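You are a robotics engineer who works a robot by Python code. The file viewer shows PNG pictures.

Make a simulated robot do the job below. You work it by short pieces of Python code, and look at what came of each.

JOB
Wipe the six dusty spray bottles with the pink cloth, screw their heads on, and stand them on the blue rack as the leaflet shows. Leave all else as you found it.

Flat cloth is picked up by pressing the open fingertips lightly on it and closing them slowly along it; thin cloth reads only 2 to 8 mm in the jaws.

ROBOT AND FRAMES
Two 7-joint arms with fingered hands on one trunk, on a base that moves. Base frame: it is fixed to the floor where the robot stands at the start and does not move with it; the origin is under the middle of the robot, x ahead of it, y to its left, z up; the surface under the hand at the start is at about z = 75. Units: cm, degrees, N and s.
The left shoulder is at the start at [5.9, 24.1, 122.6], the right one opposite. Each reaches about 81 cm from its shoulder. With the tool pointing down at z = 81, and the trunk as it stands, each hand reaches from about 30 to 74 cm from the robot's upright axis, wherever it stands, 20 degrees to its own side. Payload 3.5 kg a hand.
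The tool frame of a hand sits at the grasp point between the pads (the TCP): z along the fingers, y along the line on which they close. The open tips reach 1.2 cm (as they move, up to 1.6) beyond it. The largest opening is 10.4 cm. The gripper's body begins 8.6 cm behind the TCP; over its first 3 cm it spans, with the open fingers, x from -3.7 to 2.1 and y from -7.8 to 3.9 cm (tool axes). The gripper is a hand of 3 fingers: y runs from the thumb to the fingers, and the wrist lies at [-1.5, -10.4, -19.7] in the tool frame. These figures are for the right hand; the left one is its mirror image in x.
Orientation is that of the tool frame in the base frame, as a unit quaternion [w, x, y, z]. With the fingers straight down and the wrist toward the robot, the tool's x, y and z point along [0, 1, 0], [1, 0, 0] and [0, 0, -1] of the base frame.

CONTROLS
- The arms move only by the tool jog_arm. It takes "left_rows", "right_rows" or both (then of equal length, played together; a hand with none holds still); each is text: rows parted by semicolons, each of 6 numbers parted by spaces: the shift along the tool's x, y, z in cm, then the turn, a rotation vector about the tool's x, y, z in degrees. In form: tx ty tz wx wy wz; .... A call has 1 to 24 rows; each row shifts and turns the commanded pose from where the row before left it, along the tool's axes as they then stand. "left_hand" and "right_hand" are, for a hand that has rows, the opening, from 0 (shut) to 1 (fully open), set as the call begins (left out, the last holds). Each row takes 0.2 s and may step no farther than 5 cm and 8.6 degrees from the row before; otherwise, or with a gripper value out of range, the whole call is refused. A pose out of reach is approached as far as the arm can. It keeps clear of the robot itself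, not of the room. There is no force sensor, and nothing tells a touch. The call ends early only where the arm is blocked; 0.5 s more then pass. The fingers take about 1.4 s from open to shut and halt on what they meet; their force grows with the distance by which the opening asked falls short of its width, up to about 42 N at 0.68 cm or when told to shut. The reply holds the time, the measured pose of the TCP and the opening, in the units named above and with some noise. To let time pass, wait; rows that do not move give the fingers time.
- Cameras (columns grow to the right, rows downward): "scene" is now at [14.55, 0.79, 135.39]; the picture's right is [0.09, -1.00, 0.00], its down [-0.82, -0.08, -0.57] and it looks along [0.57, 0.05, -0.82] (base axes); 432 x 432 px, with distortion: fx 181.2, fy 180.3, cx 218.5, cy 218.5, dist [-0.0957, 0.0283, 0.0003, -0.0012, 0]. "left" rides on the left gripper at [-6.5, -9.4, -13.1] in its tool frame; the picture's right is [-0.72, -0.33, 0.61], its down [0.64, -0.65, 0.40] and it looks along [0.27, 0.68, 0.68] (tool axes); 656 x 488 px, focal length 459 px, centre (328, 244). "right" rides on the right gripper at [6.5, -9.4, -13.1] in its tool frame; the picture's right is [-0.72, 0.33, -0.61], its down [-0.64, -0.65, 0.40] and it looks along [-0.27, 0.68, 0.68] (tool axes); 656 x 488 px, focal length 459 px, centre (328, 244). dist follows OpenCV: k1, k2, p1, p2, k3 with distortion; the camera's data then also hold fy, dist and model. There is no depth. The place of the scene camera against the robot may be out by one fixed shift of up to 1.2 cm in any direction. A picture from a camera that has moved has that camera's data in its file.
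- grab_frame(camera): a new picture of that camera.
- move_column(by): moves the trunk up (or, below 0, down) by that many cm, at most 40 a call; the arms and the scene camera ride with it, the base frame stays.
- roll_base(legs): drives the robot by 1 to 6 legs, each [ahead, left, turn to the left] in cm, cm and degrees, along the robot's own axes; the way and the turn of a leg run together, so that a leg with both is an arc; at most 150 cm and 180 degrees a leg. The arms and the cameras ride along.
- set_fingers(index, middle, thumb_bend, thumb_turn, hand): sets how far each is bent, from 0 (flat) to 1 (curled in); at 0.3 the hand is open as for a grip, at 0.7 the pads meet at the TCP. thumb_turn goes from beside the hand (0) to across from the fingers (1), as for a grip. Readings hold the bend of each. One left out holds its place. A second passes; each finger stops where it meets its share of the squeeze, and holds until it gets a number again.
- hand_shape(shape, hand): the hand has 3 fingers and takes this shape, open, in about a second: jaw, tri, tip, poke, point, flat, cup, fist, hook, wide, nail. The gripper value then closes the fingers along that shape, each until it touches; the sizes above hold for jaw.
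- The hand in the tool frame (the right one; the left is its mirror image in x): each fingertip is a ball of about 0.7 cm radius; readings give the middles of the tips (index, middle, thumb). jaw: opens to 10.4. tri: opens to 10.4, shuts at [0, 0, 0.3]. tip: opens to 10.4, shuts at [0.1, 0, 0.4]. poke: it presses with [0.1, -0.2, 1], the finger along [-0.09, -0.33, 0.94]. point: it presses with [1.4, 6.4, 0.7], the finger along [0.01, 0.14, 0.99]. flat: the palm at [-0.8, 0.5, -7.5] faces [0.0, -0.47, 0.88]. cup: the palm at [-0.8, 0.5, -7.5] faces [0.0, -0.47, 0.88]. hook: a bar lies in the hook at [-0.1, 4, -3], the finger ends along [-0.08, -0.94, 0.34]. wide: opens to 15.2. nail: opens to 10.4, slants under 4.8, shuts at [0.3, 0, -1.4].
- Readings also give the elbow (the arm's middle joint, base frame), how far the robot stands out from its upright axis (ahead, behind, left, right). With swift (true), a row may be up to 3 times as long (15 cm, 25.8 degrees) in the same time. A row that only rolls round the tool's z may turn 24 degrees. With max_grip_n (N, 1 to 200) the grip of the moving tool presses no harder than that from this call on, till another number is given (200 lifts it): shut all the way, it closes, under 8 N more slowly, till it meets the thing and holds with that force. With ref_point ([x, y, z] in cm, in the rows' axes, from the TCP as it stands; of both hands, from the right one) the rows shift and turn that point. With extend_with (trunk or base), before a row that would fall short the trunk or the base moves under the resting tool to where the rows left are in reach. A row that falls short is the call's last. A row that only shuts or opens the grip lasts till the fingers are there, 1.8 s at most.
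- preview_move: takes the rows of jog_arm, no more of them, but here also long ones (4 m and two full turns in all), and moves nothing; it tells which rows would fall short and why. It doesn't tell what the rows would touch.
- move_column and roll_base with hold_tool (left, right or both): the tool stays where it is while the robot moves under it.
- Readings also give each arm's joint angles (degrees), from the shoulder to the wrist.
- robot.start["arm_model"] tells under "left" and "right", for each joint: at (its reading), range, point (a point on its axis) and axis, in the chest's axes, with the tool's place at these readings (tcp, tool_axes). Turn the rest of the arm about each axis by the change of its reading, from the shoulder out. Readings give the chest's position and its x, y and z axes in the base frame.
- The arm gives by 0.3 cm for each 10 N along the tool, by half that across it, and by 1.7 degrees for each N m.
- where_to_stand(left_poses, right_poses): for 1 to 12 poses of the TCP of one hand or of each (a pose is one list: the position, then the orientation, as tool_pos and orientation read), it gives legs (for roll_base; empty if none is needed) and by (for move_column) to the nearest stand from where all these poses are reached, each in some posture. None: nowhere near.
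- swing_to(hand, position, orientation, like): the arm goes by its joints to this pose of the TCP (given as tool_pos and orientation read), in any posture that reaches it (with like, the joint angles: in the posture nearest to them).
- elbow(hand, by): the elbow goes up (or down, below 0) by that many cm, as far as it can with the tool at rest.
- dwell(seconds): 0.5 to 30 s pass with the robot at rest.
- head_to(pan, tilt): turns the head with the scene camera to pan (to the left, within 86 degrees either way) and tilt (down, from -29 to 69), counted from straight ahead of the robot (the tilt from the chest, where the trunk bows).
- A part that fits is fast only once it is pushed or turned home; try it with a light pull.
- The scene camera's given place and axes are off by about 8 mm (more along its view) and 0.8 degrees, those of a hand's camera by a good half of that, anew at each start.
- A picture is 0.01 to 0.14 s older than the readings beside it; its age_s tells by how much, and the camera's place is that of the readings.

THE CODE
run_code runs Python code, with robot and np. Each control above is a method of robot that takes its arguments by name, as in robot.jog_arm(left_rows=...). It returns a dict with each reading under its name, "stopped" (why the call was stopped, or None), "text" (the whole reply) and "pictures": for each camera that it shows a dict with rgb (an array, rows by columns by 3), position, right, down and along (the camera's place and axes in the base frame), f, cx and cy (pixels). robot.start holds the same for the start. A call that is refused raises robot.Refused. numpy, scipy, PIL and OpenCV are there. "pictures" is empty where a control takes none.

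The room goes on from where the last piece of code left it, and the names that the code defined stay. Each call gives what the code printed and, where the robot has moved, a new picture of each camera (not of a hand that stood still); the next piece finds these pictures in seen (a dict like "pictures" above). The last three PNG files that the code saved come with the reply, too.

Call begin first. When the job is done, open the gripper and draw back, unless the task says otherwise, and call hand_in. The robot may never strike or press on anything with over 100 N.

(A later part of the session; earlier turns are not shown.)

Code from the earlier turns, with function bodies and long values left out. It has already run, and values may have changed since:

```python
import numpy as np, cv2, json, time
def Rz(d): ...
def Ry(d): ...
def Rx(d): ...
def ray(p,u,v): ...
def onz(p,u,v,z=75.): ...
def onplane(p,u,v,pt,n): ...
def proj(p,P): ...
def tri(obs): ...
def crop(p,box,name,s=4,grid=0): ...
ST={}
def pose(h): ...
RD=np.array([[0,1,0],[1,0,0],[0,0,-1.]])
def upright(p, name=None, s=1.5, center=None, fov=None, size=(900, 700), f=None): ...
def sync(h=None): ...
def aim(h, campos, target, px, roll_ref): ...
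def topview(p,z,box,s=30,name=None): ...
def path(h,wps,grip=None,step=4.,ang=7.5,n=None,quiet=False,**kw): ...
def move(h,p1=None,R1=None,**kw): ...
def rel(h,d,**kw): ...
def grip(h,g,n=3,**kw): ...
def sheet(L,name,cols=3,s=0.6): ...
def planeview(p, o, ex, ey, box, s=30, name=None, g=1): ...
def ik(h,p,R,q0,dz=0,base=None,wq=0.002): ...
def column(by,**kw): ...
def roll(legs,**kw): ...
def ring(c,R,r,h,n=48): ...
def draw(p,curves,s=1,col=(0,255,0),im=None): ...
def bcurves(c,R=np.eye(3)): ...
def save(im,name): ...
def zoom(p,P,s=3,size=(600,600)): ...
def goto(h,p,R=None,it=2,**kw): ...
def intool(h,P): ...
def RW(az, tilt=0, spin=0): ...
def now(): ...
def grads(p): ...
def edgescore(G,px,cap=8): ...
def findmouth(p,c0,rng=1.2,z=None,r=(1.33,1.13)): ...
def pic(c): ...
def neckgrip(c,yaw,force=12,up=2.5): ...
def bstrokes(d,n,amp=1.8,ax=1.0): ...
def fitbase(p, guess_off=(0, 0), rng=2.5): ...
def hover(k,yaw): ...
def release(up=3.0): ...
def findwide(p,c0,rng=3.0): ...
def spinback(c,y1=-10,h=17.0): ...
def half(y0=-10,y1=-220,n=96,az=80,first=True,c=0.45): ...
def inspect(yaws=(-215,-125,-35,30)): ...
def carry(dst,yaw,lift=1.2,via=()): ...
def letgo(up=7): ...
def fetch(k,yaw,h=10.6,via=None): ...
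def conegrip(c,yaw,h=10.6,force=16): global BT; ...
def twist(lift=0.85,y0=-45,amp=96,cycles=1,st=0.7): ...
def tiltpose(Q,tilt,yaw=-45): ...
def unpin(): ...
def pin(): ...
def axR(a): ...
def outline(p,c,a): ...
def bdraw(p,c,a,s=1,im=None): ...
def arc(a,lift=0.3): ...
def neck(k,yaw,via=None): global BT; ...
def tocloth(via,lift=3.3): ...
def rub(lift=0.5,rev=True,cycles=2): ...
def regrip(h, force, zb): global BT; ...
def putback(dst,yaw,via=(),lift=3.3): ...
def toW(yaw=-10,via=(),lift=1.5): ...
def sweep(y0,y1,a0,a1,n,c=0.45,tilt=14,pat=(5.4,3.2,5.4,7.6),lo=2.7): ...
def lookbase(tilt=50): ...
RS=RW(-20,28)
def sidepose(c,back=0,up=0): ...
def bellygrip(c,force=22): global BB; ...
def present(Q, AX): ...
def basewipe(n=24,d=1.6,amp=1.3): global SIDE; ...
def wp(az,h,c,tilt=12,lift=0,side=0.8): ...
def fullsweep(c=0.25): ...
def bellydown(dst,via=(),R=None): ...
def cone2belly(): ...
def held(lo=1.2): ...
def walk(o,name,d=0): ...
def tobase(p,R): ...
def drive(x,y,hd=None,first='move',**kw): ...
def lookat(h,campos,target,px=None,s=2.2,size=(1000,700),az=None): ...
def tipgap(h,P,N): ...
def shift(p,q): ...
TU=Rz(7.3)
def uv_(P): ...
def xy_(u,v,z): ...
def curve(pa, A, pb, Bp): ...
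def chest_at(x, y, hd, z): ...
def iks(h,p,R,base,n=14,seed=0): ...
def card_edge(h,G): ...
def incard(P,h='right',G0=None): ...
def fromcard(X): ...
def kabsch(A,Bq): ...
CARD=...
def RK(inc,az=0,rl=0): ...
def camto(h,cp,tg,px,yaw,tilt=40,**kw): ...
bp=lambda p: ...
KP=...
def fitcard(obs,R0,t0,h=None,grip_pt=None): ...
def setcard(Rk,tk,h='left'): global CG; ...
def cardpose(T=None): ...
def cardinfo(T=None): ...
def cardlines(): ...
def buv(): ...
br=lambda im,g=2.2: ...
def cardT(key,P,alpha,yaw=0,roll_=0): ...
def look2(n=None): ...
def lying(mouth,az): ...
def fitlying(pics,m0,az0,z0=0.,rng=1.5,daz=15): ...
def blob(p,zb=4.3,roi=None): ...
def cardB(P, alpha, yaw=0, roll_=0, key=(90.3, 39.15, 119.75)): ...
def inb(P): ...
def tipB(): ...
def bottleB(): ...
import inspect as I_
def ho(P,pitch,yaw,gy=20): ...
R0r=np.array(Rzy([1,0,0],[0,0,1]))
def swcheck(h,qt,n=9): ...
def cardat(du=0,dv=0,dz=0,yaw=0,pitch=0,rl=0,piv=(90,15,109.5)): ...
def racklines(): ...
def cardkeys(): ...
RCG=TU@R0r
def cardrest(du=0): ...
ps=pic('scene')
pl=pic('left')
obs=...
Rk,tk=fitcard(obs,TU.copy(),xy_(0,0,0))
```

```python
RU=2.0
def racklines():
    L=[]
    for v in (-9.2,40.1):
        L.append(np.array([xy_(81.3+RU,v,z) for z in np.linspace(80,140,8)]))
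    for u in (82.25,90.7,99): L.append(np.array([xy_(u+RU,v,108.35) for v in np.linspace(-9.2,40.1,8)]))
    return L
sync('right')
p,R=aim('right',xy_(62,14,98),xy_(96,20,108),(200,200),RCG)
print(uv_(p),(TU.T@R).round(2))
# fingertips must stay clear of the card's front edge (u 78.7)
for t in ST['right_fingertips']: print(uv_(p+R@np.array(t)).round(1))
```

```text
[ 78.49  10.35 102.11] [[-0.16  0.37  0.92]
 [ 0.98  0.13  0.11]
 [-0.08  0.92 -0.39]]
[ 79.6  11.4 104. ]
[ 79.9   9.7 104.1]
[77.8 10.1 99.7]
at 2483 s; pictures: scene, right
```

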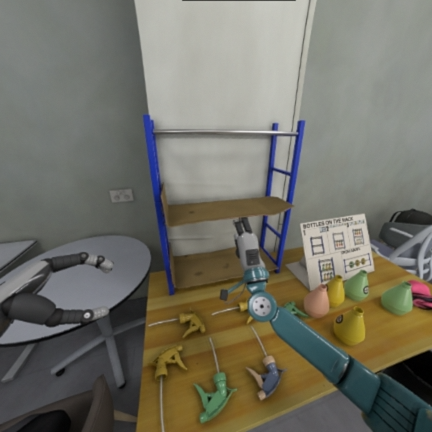

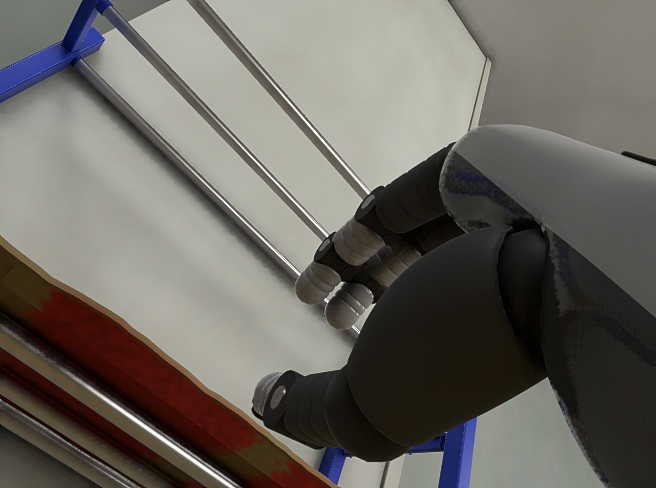

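```python
p,R=aim('right',xy_(57,16,94),xy_(96,18,108),(210,210),RCG)
print(uv_(p))
path('right',[(xy_(68,15,104),RCG),(p,R)],step=2.5)
pr=pic('right')
im=br(pr['rgb'],2.2); save(im,'a.png')
save(draw(pr,racklines()+[CARD@Rk.T+tk]),'r.png')
```

```text
[72.9  10.85 98.79]
right at [70.82 19.76 99.07] err [-0.11 -0.27  0.28] 0.2 deg gap 2.97 q [33.6, 40.2, -35.3, 89.2, 94.2, 27.1, -53.1]
at 2485 s; pictures: scene, right, a.png, r.png
```

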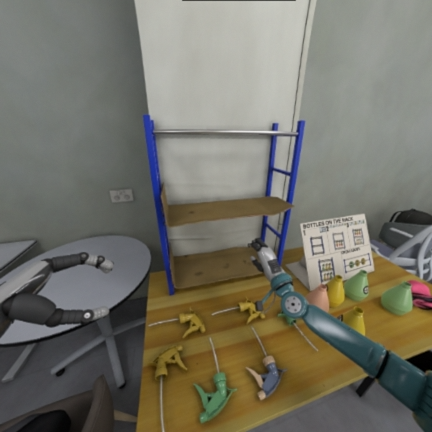

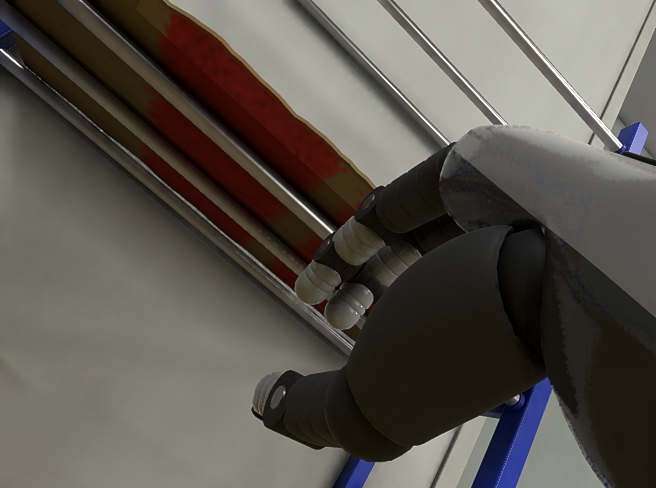

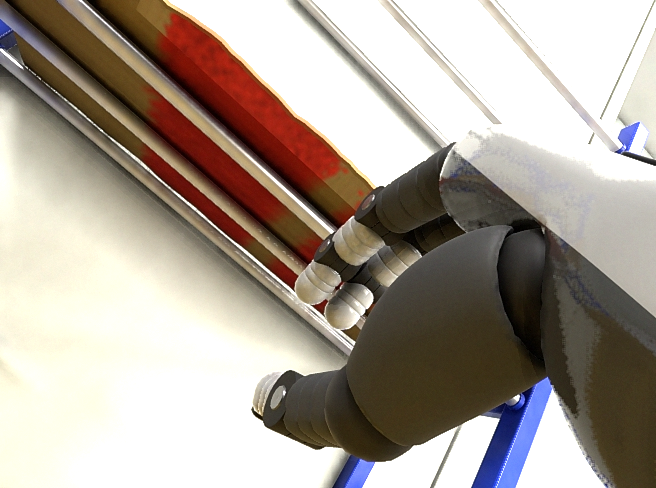

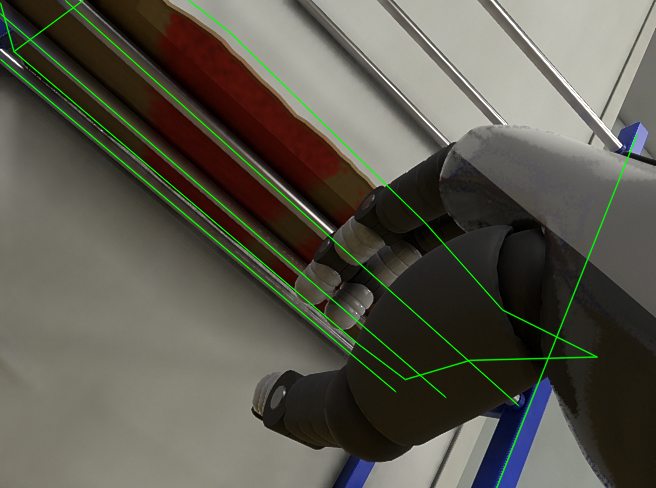

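```python
RP=RCG; RP=TU@Ry(-5)@R0r
path('right',[(xy_(70,16,104),RCG),(xy_(73,17.5,109.0),RP)],step=2.5)
goto('right',xy_(79.5,17.5,109.0),RP,it=2,step=1.5)
grip('right',0.0,n=6,max_grip_n=10)
print(ST['right_fingertips'])
ps=pic('scene'); pl=pic('left'); pr=pic('right')
save(draw(ps,[CARD@Rk.T+tk],s=2),'s.png'); save(draw(pl,[CARD@Rk.T+tk]),'l.png')
```

```text
right at [ 70.22  26.53 109.04] err [ 0.04 -0.1   0.04] 0.2 deg gap 2.97 q [41.6, 27.7, -40.0, 83.8, 73.2, 46.0, -46.0]
right goto [ 76.67  27.5  108.81] err [ 0.04  0.04 -0.19] 0.3 q [53.7, 20.5, -44.4, 60.7, 66.2, 48.6, -32.5]
right gap 0.83 tips [[0.61, 1.36, 0.3], [-1.12, 1.5, 0.29], [0.1, -0.11, 0.09]] bend [0.66, 0.65, 0.72, 1.0]
[[0.61, 1.36, 0.3], [-1.12, 1.5, 0.29], [0.1, -0.11, 0.09]]
at 2494 s; pictures: scene, right, s.png, l.png
```

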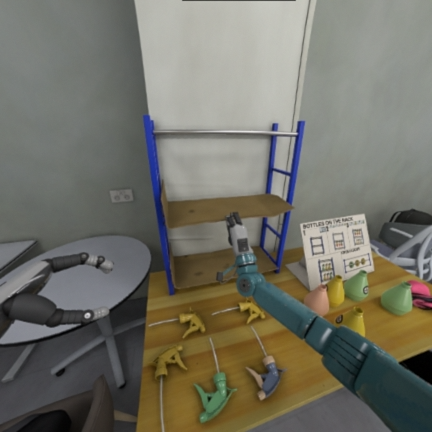

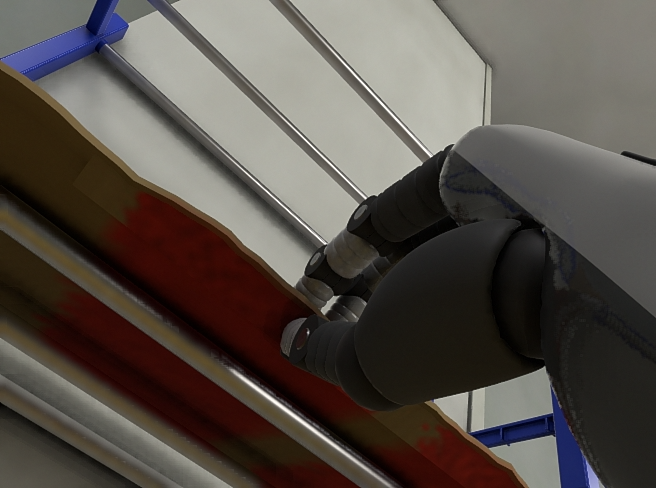

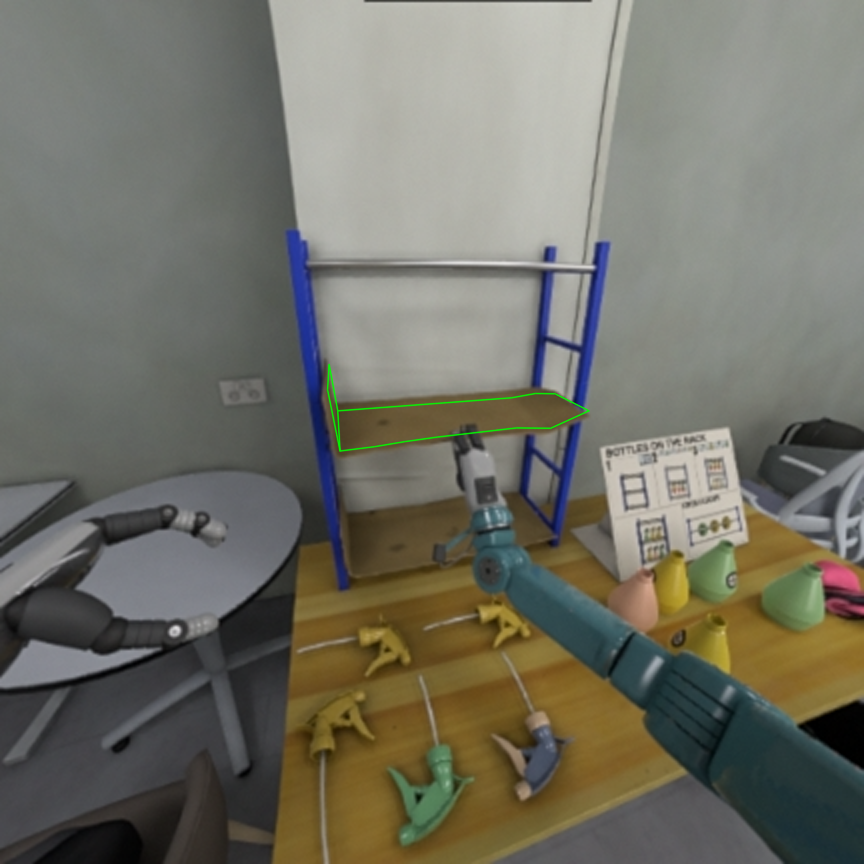

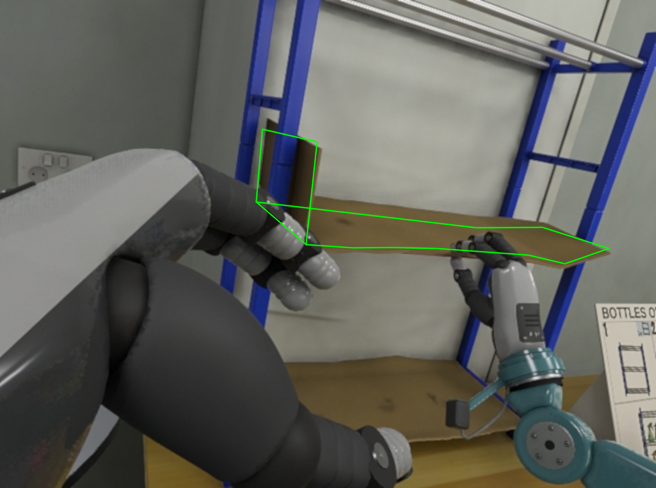

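```python
sync('right')
move('right',xy_(81.0,17.6,109.1),RP,step=0.4)
move('right',xy_(82.0,17.7,109.3),RP,step=0.4)
print(ST['right_fingertips'])
grip('right',0.15,n=3); grip('right',0.3,n=3)
rel('right',TU@np.array([-10,0,0]),step=2)
p,R=aim('right',xy_(57,16,94),xy_(96,18,108),(210,210),RCG)
path('right',[(xy_(68,15,104),RCG),(p,R)],step=2.5)
ps=pic('scene'); pl=pic('left'); pr=pic('right')
save(draw(ps,cardrest(RU),s=2),'s.png'); save(draw(pl,cardrest(RU)),'l.png')
```

```text
right at [ 77.73  27.62 109.1 ] err [-0.38 -0.13  0.  ] 0.5 deg gap 0.84 q [56.7, 18.6, -45.7, 54.8, 64.3, 49.9, -29.1]
right at [ 78.57  27.82 109.25] err [-0.52 -0.16 -0.05] 0.5 deg gap 0.75 q [58.9, 17.2, -46.5, 50.4, 63.2, 50.6, -26.7]
[[0.6, 1.28, 0.45], [-1.12, 1.43, 0.25], [0.0, -0.13, 0.16]]
right gap 1.28 tips [[0.61, 1.51, 0.41], [-1.12, 1.43, 0.25], [-0.01, -0.6, 0.07]] bend [0.64, 0.66, 0.76, 1.0]
right gap 3.09 tips [[0.61, 2.21, 0.4], [-1.1, 2.35, 0.4], [0.03, -2.3, 0.3]] bend [0.58, 0.58, 0.58, 1.0]
right at [ 69.35  26.53 109.27] err [ 0.18 -0.18 -0.03] 0.2 deg gap 3.09 q [40.0, 28.2, -39.1, 87.1, 74.1, 45.7, -48.2]
right at [71.1  19.83 98.66] err [ 0.17 -0.2  -0.13] 0.5 deg gap 3.09 q [34.1, 39.6, -35.9, 87.9, 91.8, 27.7, -50.9]
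at 2503 s; pictures: scene, right, s.png, l.png
```

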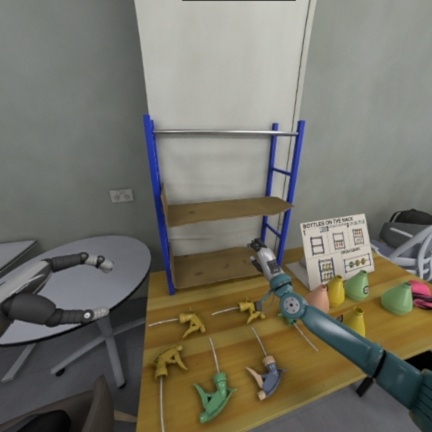

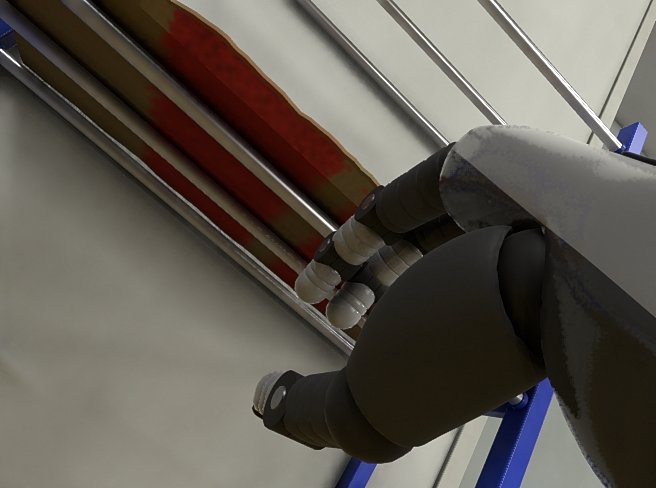

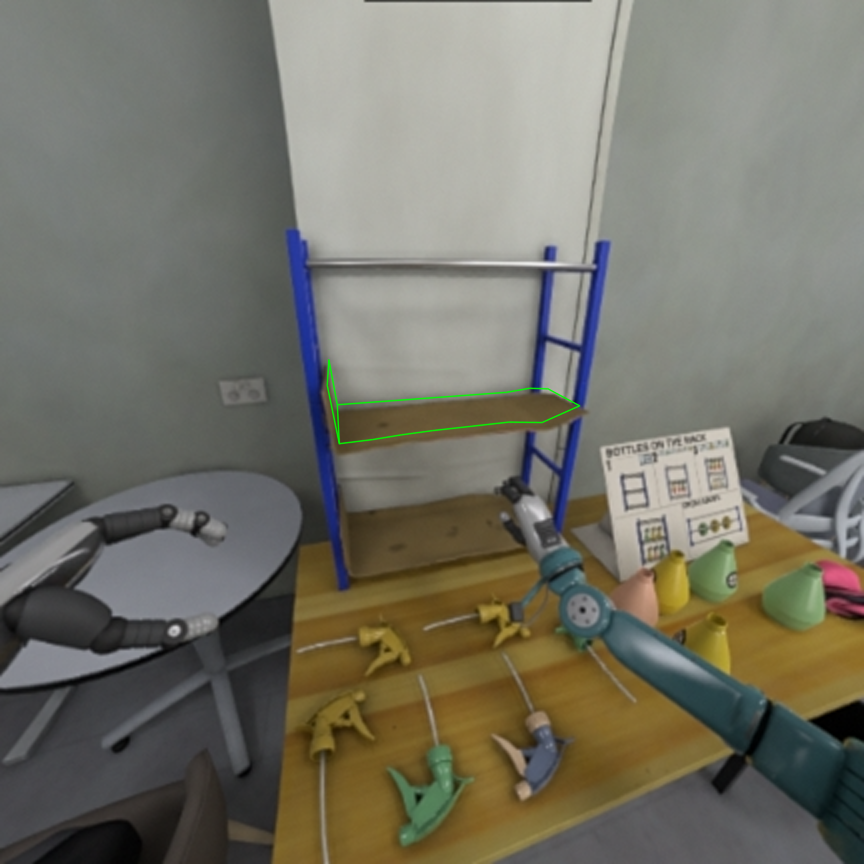

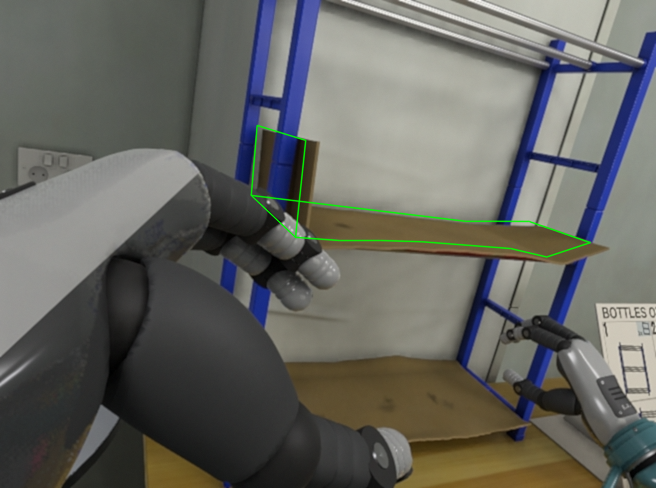

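```python
sync('right')
best=None
for yaw in (-30,-15,0,15,30):
  for px in ((200,120),(160,200)):
    p,R=aim('right',xy_(60,-7,121),xy_(100,-9,110),px,TU@Rz(yaw)@RD@Rx(75))
    q,e,m=ik('right',p,R,np.array(ST['right_joint angles']))
    print(yaw,px,uv_(p).round(1),(TU.T@R[:,2]).round(2),q.round(0),round(e,2),round(m))
```

```text
-30 (200, 120) [ 72.4 -11.2 109.5] [ 0.54  0.44 -0.72] [ 123.   77. -109.  100.  164.   37.  -91.] 31.57 0
-30 (160, 200) [ 73.5 -12.4 111.4] [ 0.69  0.38 -0.61] [ 170.   74. -147.  100.  164.   18.  -34.] 32.84 0
-15 (200, 120) [ 72.7 -13.7 111.2] [ 0.5   0.22 -0.84] [ 109.   78.  -87.  104.  164.   49. -113.] 33.87 0
-15 (160, 200) [ 74.  -14.3 113.7] [ 0.64  0.18 -0.74] [ 170.   66. -147.   90.  164.    4.  -22.] 32.87 0
0 (200, 120) [ 73.3 -15.5 113.8] [ 0.47 -0.06 -0.88] [ 102.   75.  -74.  103.  164.   57. -135.] 34.11 0
0 (160, 200) [ 74.8 -15.1 116.8] [ 0.62 -0.08 -0.78] [ 170.   61. -147.   86.  150.    1.  -29.] 31.9 0
15 (200, 120) [ 74.1 -16.3 116.9] [ 0.48 -0.33 -0.82] [ 100.   71.  -69.  100.  164.   60. -156.] 32.52 0
15 (160, 200) [ 75.7 -14.4 119.9] [ 0.63 -0.33 -0.7 ] [ 170.   55. -147.   85.  143.    1.  -43.] 31.25 0
30 (200, 120) [ 75.  -15.7 120. ] [ 0.51 -0.56 -0.66] [ 115.   68.  -89.   97.  164.   55. -170.] 30.09 0
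30 (160, 200) [ 76.4 -12.5 122.3] [ 0.67 -0.52 -0.54] [ 170.   50. -147.   88.  154.    3.  -73.] 31.34 0
at 2504 s; pictures: scene
```

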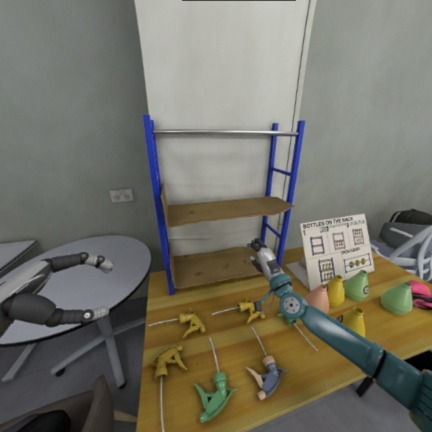

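```python
for cp in [(58,-5,117),(56,-4,119)]:
 for yaw in (-20,0,20):
  for px in ((100,380),(60,300),(150,420)):
    p,R=aim('right',xy_(*cp),xy_(100,-9,110),px,TU@Rz(yaw)@RD@Rx(75))
    q,e,m=ik('right',p,R,np.array(ST['right_joint angles']))
    print(cp,yaw,px,uv_(p).round(1),(TU.T@R[:,2]).round(2),q.round(0),round(e,2),round(m))
```

```text
(58, -5, 117) -20 (100, 380) [ 73.2 -13.5 116.7] [ 0.92  0.12 -0.37] [ 83.  75. -77.  83. 140.  22. -27.] 0.0 24
(58, -5, 117) -20 (60, 300) [ 71.7 -14.6 112.4] [ 0.89  0.12 -0.45] [ 97.  77. -96.  89. 164.  32. -33.] 1.19 0
(58, -5, 117) -20 (150, 420) [ 74.3 -10.6 119.1] [ 0.91  0.15 -0.39] [ 54.  61. -22.  77.  93.  -7. -18.] 0.0 67
(58, -5, 117) 0 (100, 380) [ 74.4  -8.6 121.4] [ 0.88 -0.14 -0.44] [ 94.  72. -75.  80.  94.  -4. -34.] 0.0 64
(58, -5, 117) 0 (60, 300) [ 73.  -13.5 119.2] [ 0.85 -0.17 -0.5 ] [ 119.   75. -112.   85.  156.   18.  -67.] 0.01 8
(58, -5, 117) 0 (150, 420) [ 75.1  -5.  120.4] [ 0.86 -0.14 -0.48] [ 83.  65. -54.  77. 104. -24. -65.] 0.0 60
(58, -5, 117) 20 (100, 380) [ 74.9  -3.  120.8] [ 0.89 -0.34 -0.32] [104.  68. -82.  85.  86. -21. -65.] 0.0 59
(58, -5, 117) 20 (60, 300) [ 74.1  -7.7 122.9] [ 0.86 -0.4  -0.32] [ 143.   66. -139.   87.  149.   11.  -95.] 0.01 8
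(58, -5, 117) 20 (150, 420) [ 75.   -1.5 118. ] [ 0.86 -0.34 -0.37] [102.  64. -79.  83.  88. -33. -75.] 0.0 61
(56, -4, 119) -20 (100, 380) [ 71.1 -12.6 118.6] [ 0.91  0.09 -0.41] [ 98.  80. -90.  90. 154.  23. -41.] 0.01 10
(56, -4, 119) -20 (60, 300) [ 69.5 -14.  114.4] [ 0.87  0.08 -0.49] [102.  81. -97.  97. 164.  35. -48.] 5.06 0
(56, -4, 119) -20 (150, 420) [ 72.3  -9.7 120.7] [ 0.89  0.13 -0.43] [ 98.  77. -87.  85. 122.   9. -25.] 0.01 42
(56, -4, 119) 0 (100, 380) [ 72.5  -7.8 122.8] [ 0.86 -0.17 -0.47] [ 140.   72. -132.   86.  133.    5.  -59.] 0.02 15
(56, -4, 119) 0 (60, 300) [ 71.  -12.6 121. ] [ 0.83 -0.2  -0.52] [ 141.   76. -133.   92.  164.   21.  -79.] 2.24 0
(56, -4, 119) 0 (150, 420) [ 73.2  -4.3 121.7] [ 0.84 -0.15 -0.52] [ 98.  70. -73.  83. 100. -22. -52.] 0.0 61
(56, -4, 119) 20 (100, 380) [ 73.   -2.4 122.2] [ 0.87 -0.35 -0.35] [111.  70. -87.  89.  80. -25. -55.] 0.0 55
(56, -4, 119) 20 (60, 300) [ 72.3  -7.  124.3] [ 0.84 -0.42 -0.35] [ 157.   64. -147.   93.  164.   13. -105.] 5.46 0
(56, -4, 119) 20 (150, 420) [ 73.1  -0.9 119.5] [ 0.84 -0.35 -0.41] [106.  66. -80.  87.  85. -37. -68.] 0.0 57
at 2504 s; pictures: none, as the robot has not moved
```

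```python
p,R=aim('right',xy_(57,-5,117),xy_(100,-9,110),(150,420),TU@Rz(0)@RD@Rx(75))
path('right',[(xy_(68,10,104),pose('right')[1]),(xy_(69,3,116),R),(p,R)],step=2.5,ang=5)
pr=pic('right')
q=proj(pr,xy_(100,-9,110)); print(q)
save(draw(pr,[CARD@Rk.T+tk]),'r.png'); crop(pr,(int(q[0])-90,int(q[1])-90,int(q[0])+90,min(488,int(q[1])+68)),'a.png',5,20)
```

```text
right at [ 74.38   4.5  120.48] err [0.31 0.03 0.04] 0.2 deg gap 3.09 q [117.5, 69.3, -104.2, 78.4, 147.8, -11.6, -92.5]
[139.61 426.37]
at 2509 s; pictures: scene, right, r.png, a.png
```

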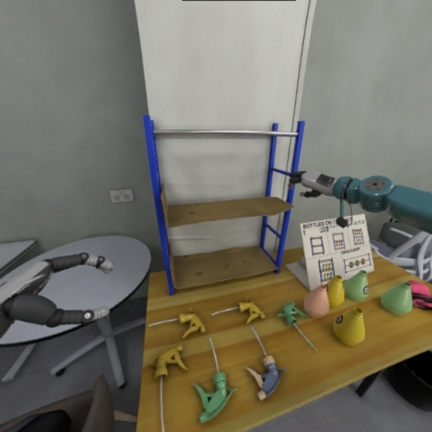

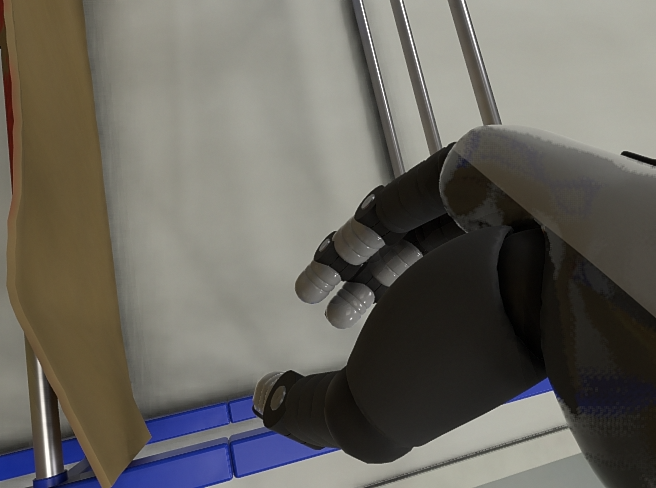

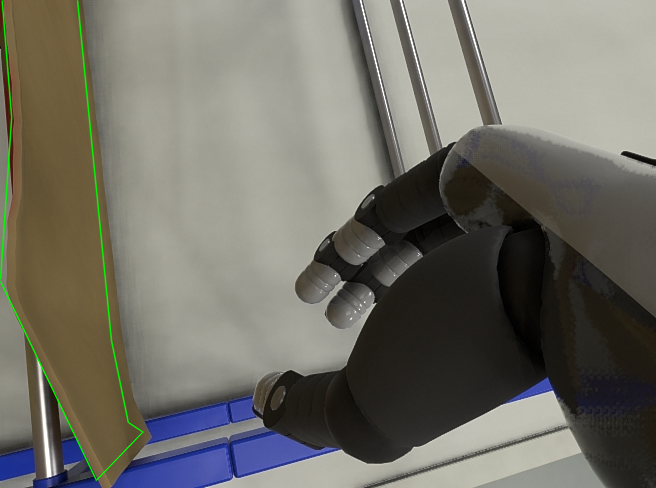

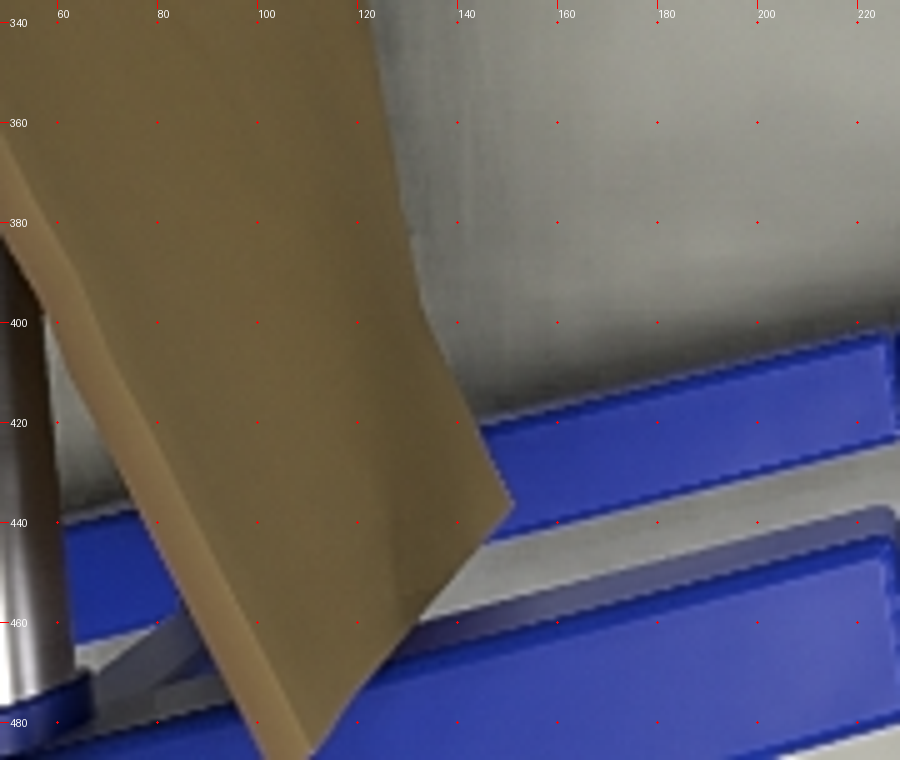

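```python
R=pose('right')[1]
path('right',[(xy_(69,3,116),R),(xy_(70,16,110),RP),(xy_(73,17.5,109.3),RP)],step=2.5,ang=5)
goto('right',xy_(79.4,17.5,109.25),RP,it=2,step=1.5)
grip('right',0.0,n=6,max_grip_n=10)
print(ST['right_fingertips'])
sync('right'); p0=uv_(pose('right')[0]); R_=pose('right')[1]
move('right',xy_(*(p0+[-0.8,0.0,0])),R_,step=0.4)
goto('right',xy_(*(p0+[-0.8,0.35,0])),Rz(0.8)@R_,it=1,step=0.4)
ps=pic('scene'); pl=pic('left')
crop(pl,(220,80,380,290),'a.png',4,20)
move('right',xy_(*(p0+[1.0,0.35,0.1])),Rz(0.8)@R_,step=0.4)
print(uv_(pose('right')[0])-p0)
ps=pic('scene'); pl=pic('left')
crop(pl,(220,80,380,290),'b.png',4,20); save(draw(pl,cardrest(0)),'l.png')
```

```text
right at [ 70.25  26.6  109.4 ] err [ 0.07 -0.03  0.1 ] 0.3 deg gap 3.09 q [85.6, 37.5, -111.8, 84.7, 117.1, 86.0, -42.8]
right goto [ 76.54  27.42 109.29] err [ 0.01 -0.03  0.04] 0.3 q [84.5, 27.4, -110.4, 62.2, 118.2, 79.1, -32.4]
right gap 0.35 tips [[0.57, 0.97, 0.38], [-1.05, 1.2, 0.29], [0.02, -0.37, 0.2]] bend [0.67, 0.67, 0.71, 1.0]
[[0.57, 0.97, 0.38], [-1.05, 1.2, 0.29], [0.02, -0.37, 0.2]]
right at [ 75.74  27.35 109.14] err [-0.01  0.02 -0.15] 0.2 deg gap 0.35 q [84.5, 28.8, -110.3, 65.1, 118.0, 80.0, -33.7]
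right goto [ 75.69  27.63 109.34] err [-0.01 -0.05  0.05] 0.1 q [84.5, 28.6, -110.3, 65.2, 117.6, 79.8, -33.3]
right at [ 77.34  27.93 109.26] err [-0.15  0.03 -0.13] 0.1 deg gap 0.48 q [83.9, 25.5, -109.5, 58.0, 117.2, 77.2, -30.0]
[ 0.86  0.39 -0.03]
at 2524 s; pictures: scene, right, a.png, b.png, l.png
```

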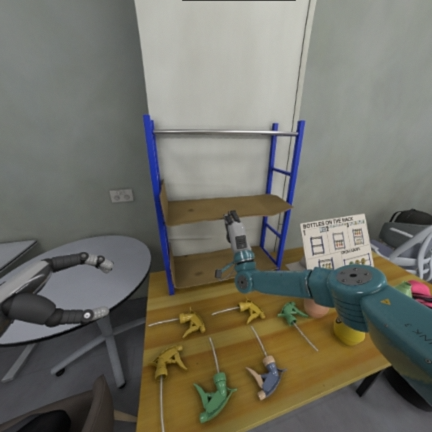

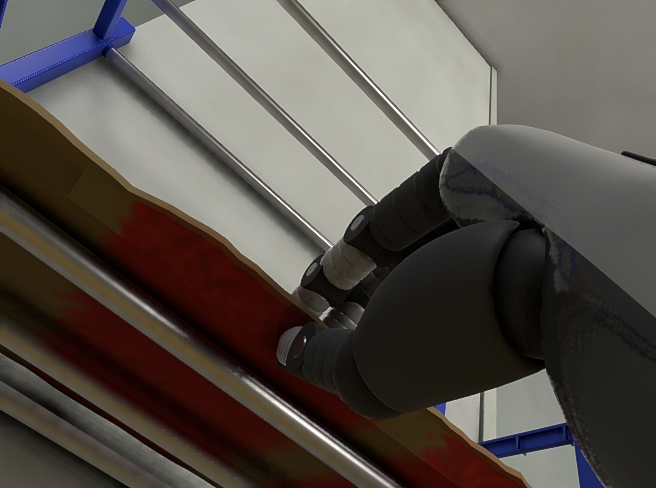

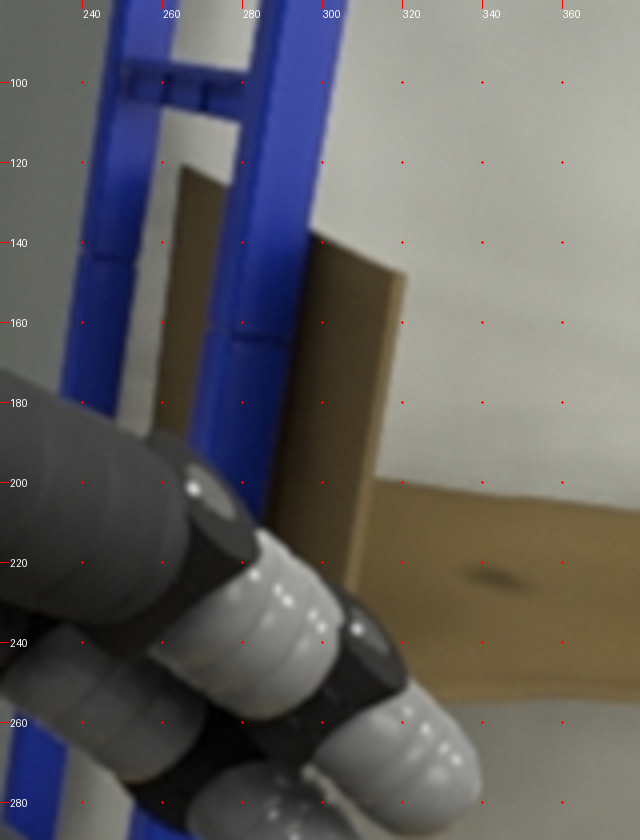

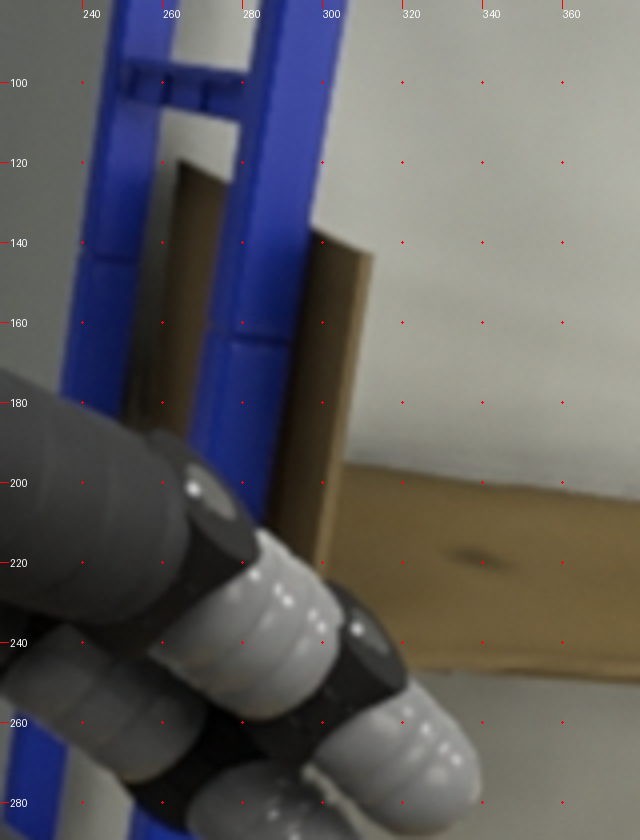

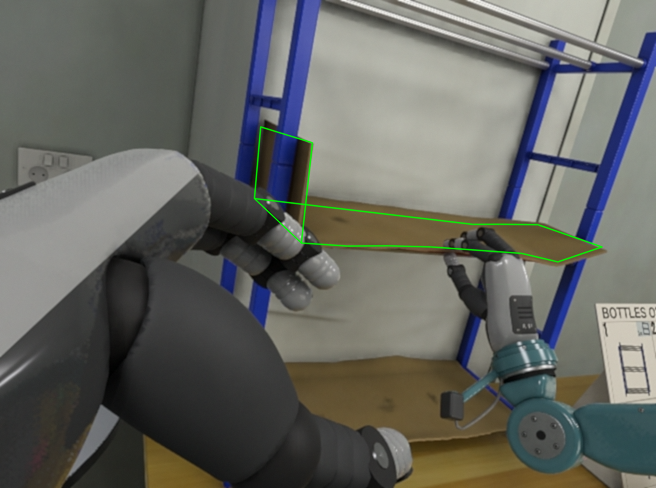

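```python
goto('right',xy_(*(p0+[-0.9,0.5,0])),Rz(4.2)@R_,it=1,step=0.4,ang=1)
ps=pic('scene'); pl=pic('left')
crop(pl,(220,80,380,290),'a.png',4,20); save(draw(pl,cardrest(-1.5)),'l.png')
```

```text
right goto [ 75.5  27.9 109.3] err [-0.08  0.09  0.01] 0.2 q [85.8, 29.8, -112.4, 65.6, 116.1, 78.8, -29.2]
at 2527 s; pictures: scene, right, a.png, l.png
```

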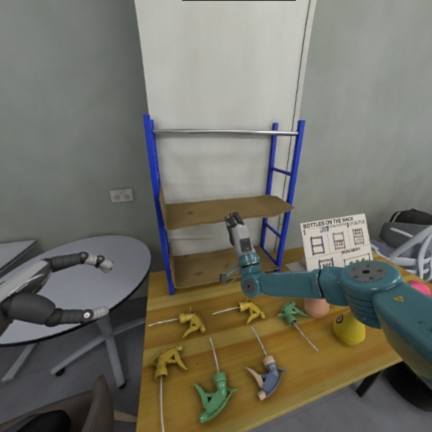

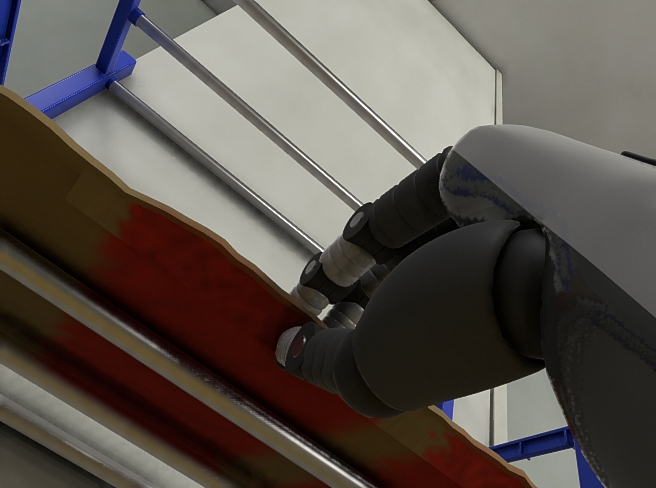

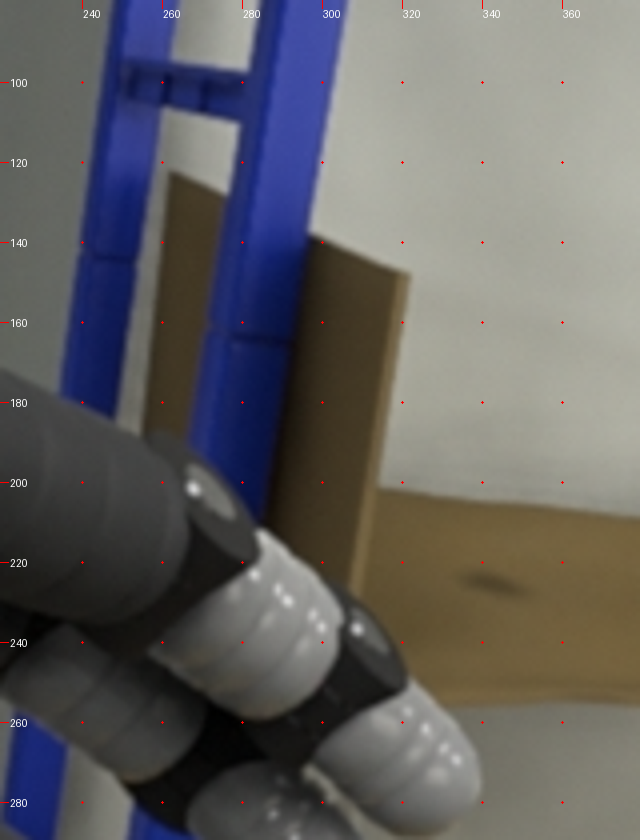

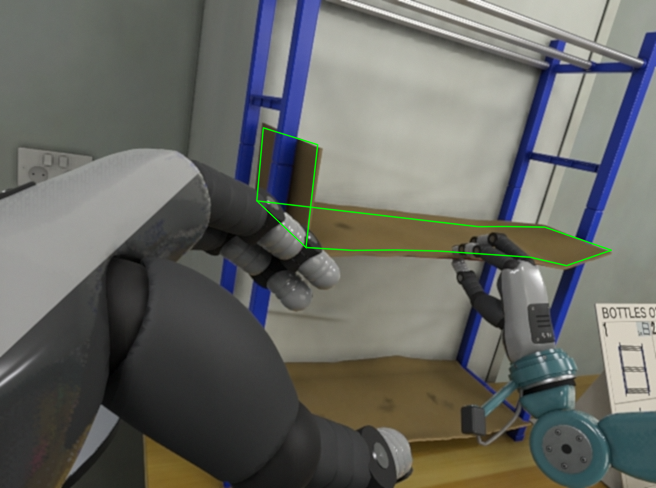

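```python
crop(pl,(480,20,656,260),'a.png',4,10); crop(pr,(150,370,330,488),'b.png',5,10)
print(pl['position'],uv_(pl['position']),uv_(pr['position']))
```

```text
[ 28.88  60.27 122.59] [ 36.3   56.11 122.59] [ 58.    -5.09 117.88]
at 2527 s; pictures: a.png, b.png
```

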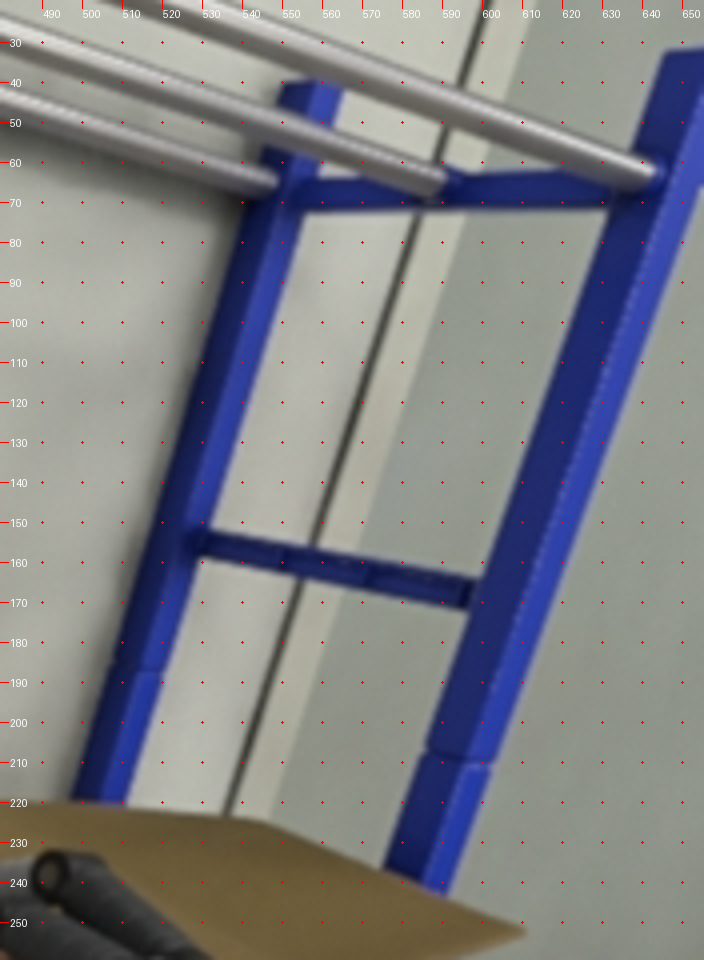

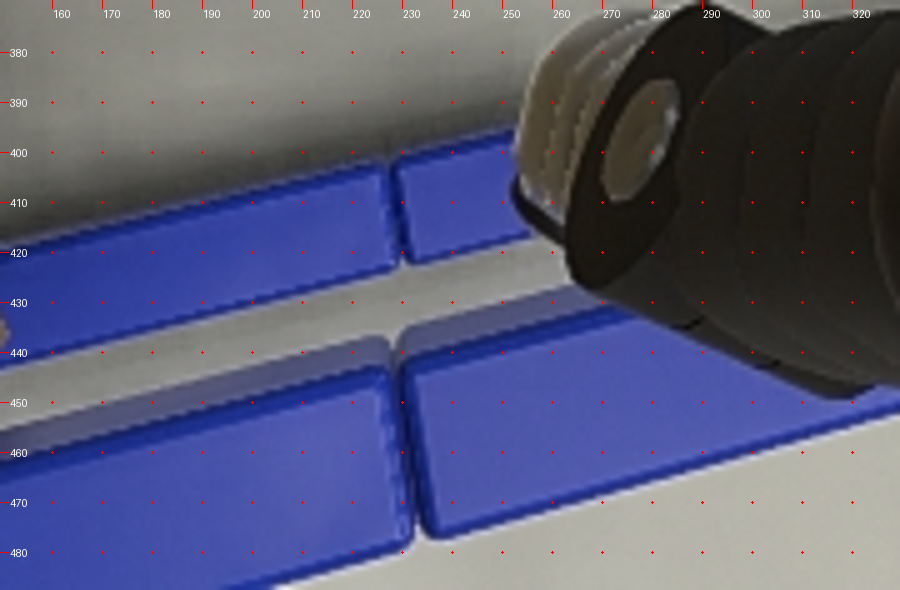

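```python
import inspect as I_
def T2(*obs):
    A=np.zeros((3,3)); b=np.zeros(3)
    for p,u,v in obs:
        d=np.array(ray(p,u,v),float).reshape(-1)[-3:]; d/=np.linalg.norm(d); M=np.eye(3)-np.outer(d,d); A+=M; b+=M@np.array(p['position'])
    P=np.linalg.solve(A,b)
    return P,[np.round(proj(p,P)-[u,v],1).tolist() for p,u,v in obs]
print(ray(pl,300,200))
for n,o in [('rear post inner front',((pl,514,186.5),(pr,228,403))),('front post inner front',((pl,595,210.5),(pr,229.5,443))),('front post inner rear',((pl,586,207.5),(pr,228.5,436)))]:
    P,e=T2(*o); print(n,uv_(P).round(2),e)
```

```text
(array([ 28.88,  60.27, 122.59]), array([ 0.96, -0.23, -0.18]))
rear post inner front [ 99.64  -8.77 117.04] [[0.2, -0.5], [-1.1, 0.2]]
front post inner front [ 83.19  -9.2  116.98] [[0.6, -1.4], [-4.5, 0.8]]
front post inner rear [ 84.71  -9.1  116.99] [[0.4, -1.1], [-3.2, 0.6]]
at 2527 s; pictures: none, as the robot has not moved
```

```python
move('right',xy_(*(p0+[1.1,0.65,0.1])),Rz(4.2)@R_,step=0.4)
print(uv_(pose('right')[0])-p0)
ps=pic('scene'); pl=pic('left')
crop(pl,(220,80,380,290),'a.png',4,20); save(draw(pl,cardrest(0)),'l.png')
```

```text
right at [ 77.31  27.97 109.49] err [-0.24 -0.24  0.1 ] 0.3 deg gap 0.51 q [85.0, 26.3, -111.5, 57.9, 115.7, 76.3, -25.7]
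[0.83 0.44 0.2 ]
at 2529 s; pictures: scene, right, a.png, l.png
```

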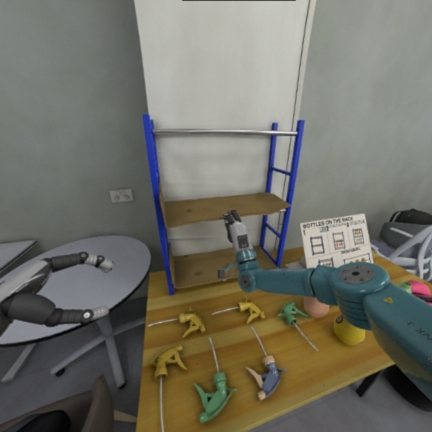

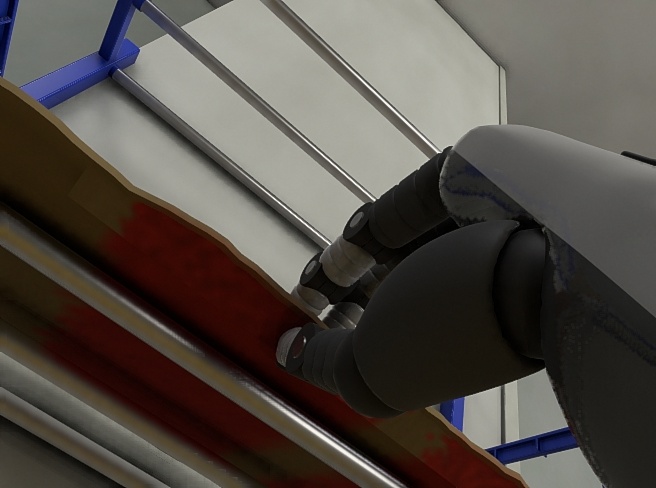

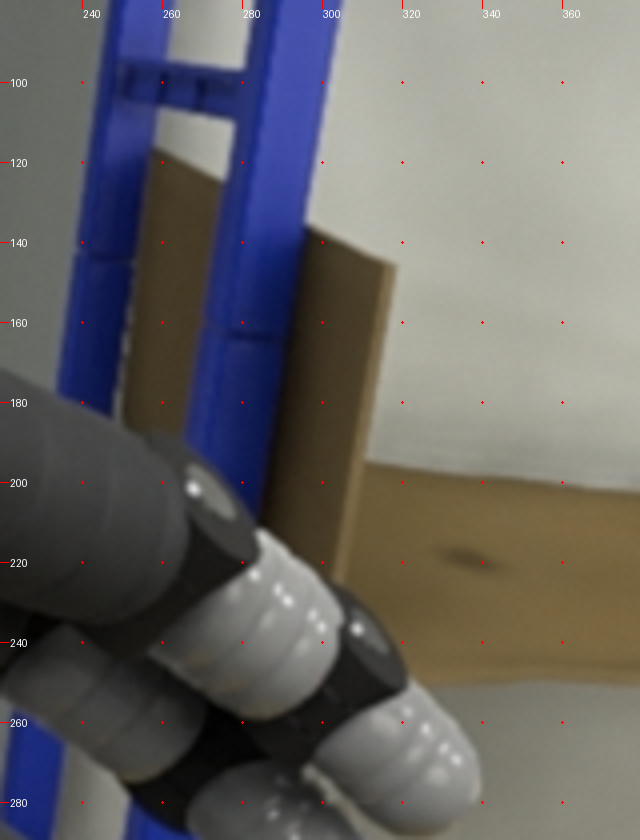

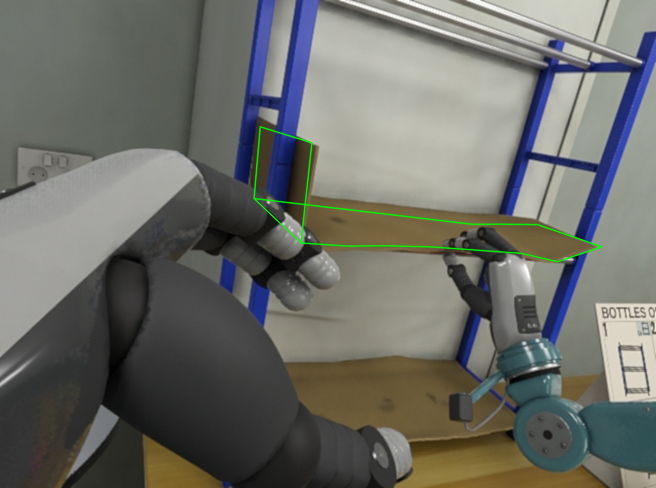

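```python
move('right',xy_(*(p0+[0.8,0.45,0.15])),Rz(2.2)@R_,step=0.4,ang=0.7)
move('right',xy_(*(p0+[1.8,0.45,0.3])),Rz(2.0)@R_,step=0.3)
print(uv_(pose('right')[0])-p0,ST['right_fingertips'])
ps=pic('scene'); pl=pic('left')
crop(pl,(220,80,380,290),'a.png',4,20); save(draw(pl,cardrest(1)),'l.png')
```

```text
right at [ 77.26  27.96 109.57] err [-0.02 -0.02  0.13] 0.3 deg gap 0.46 q [85.0, 26.7, -110.5, 59.8, 117.2, 76.8, -29.1]
right at [ 77.49  28.04 109.73] err [-0.78 -0.07  0.14] 0.2 deg gap 0.53 q [84.7, 25.7, -110.2, 57.5, 116.8, 76.0, -27.9]
[1.02 0.48 0.44] [[0.59, 0.97, 0.28], [-1.08, 1.07, 0.31], [0.07, -0.54, 0.22]]
at 2531 s; pictures: scene, a.png, l.png
```

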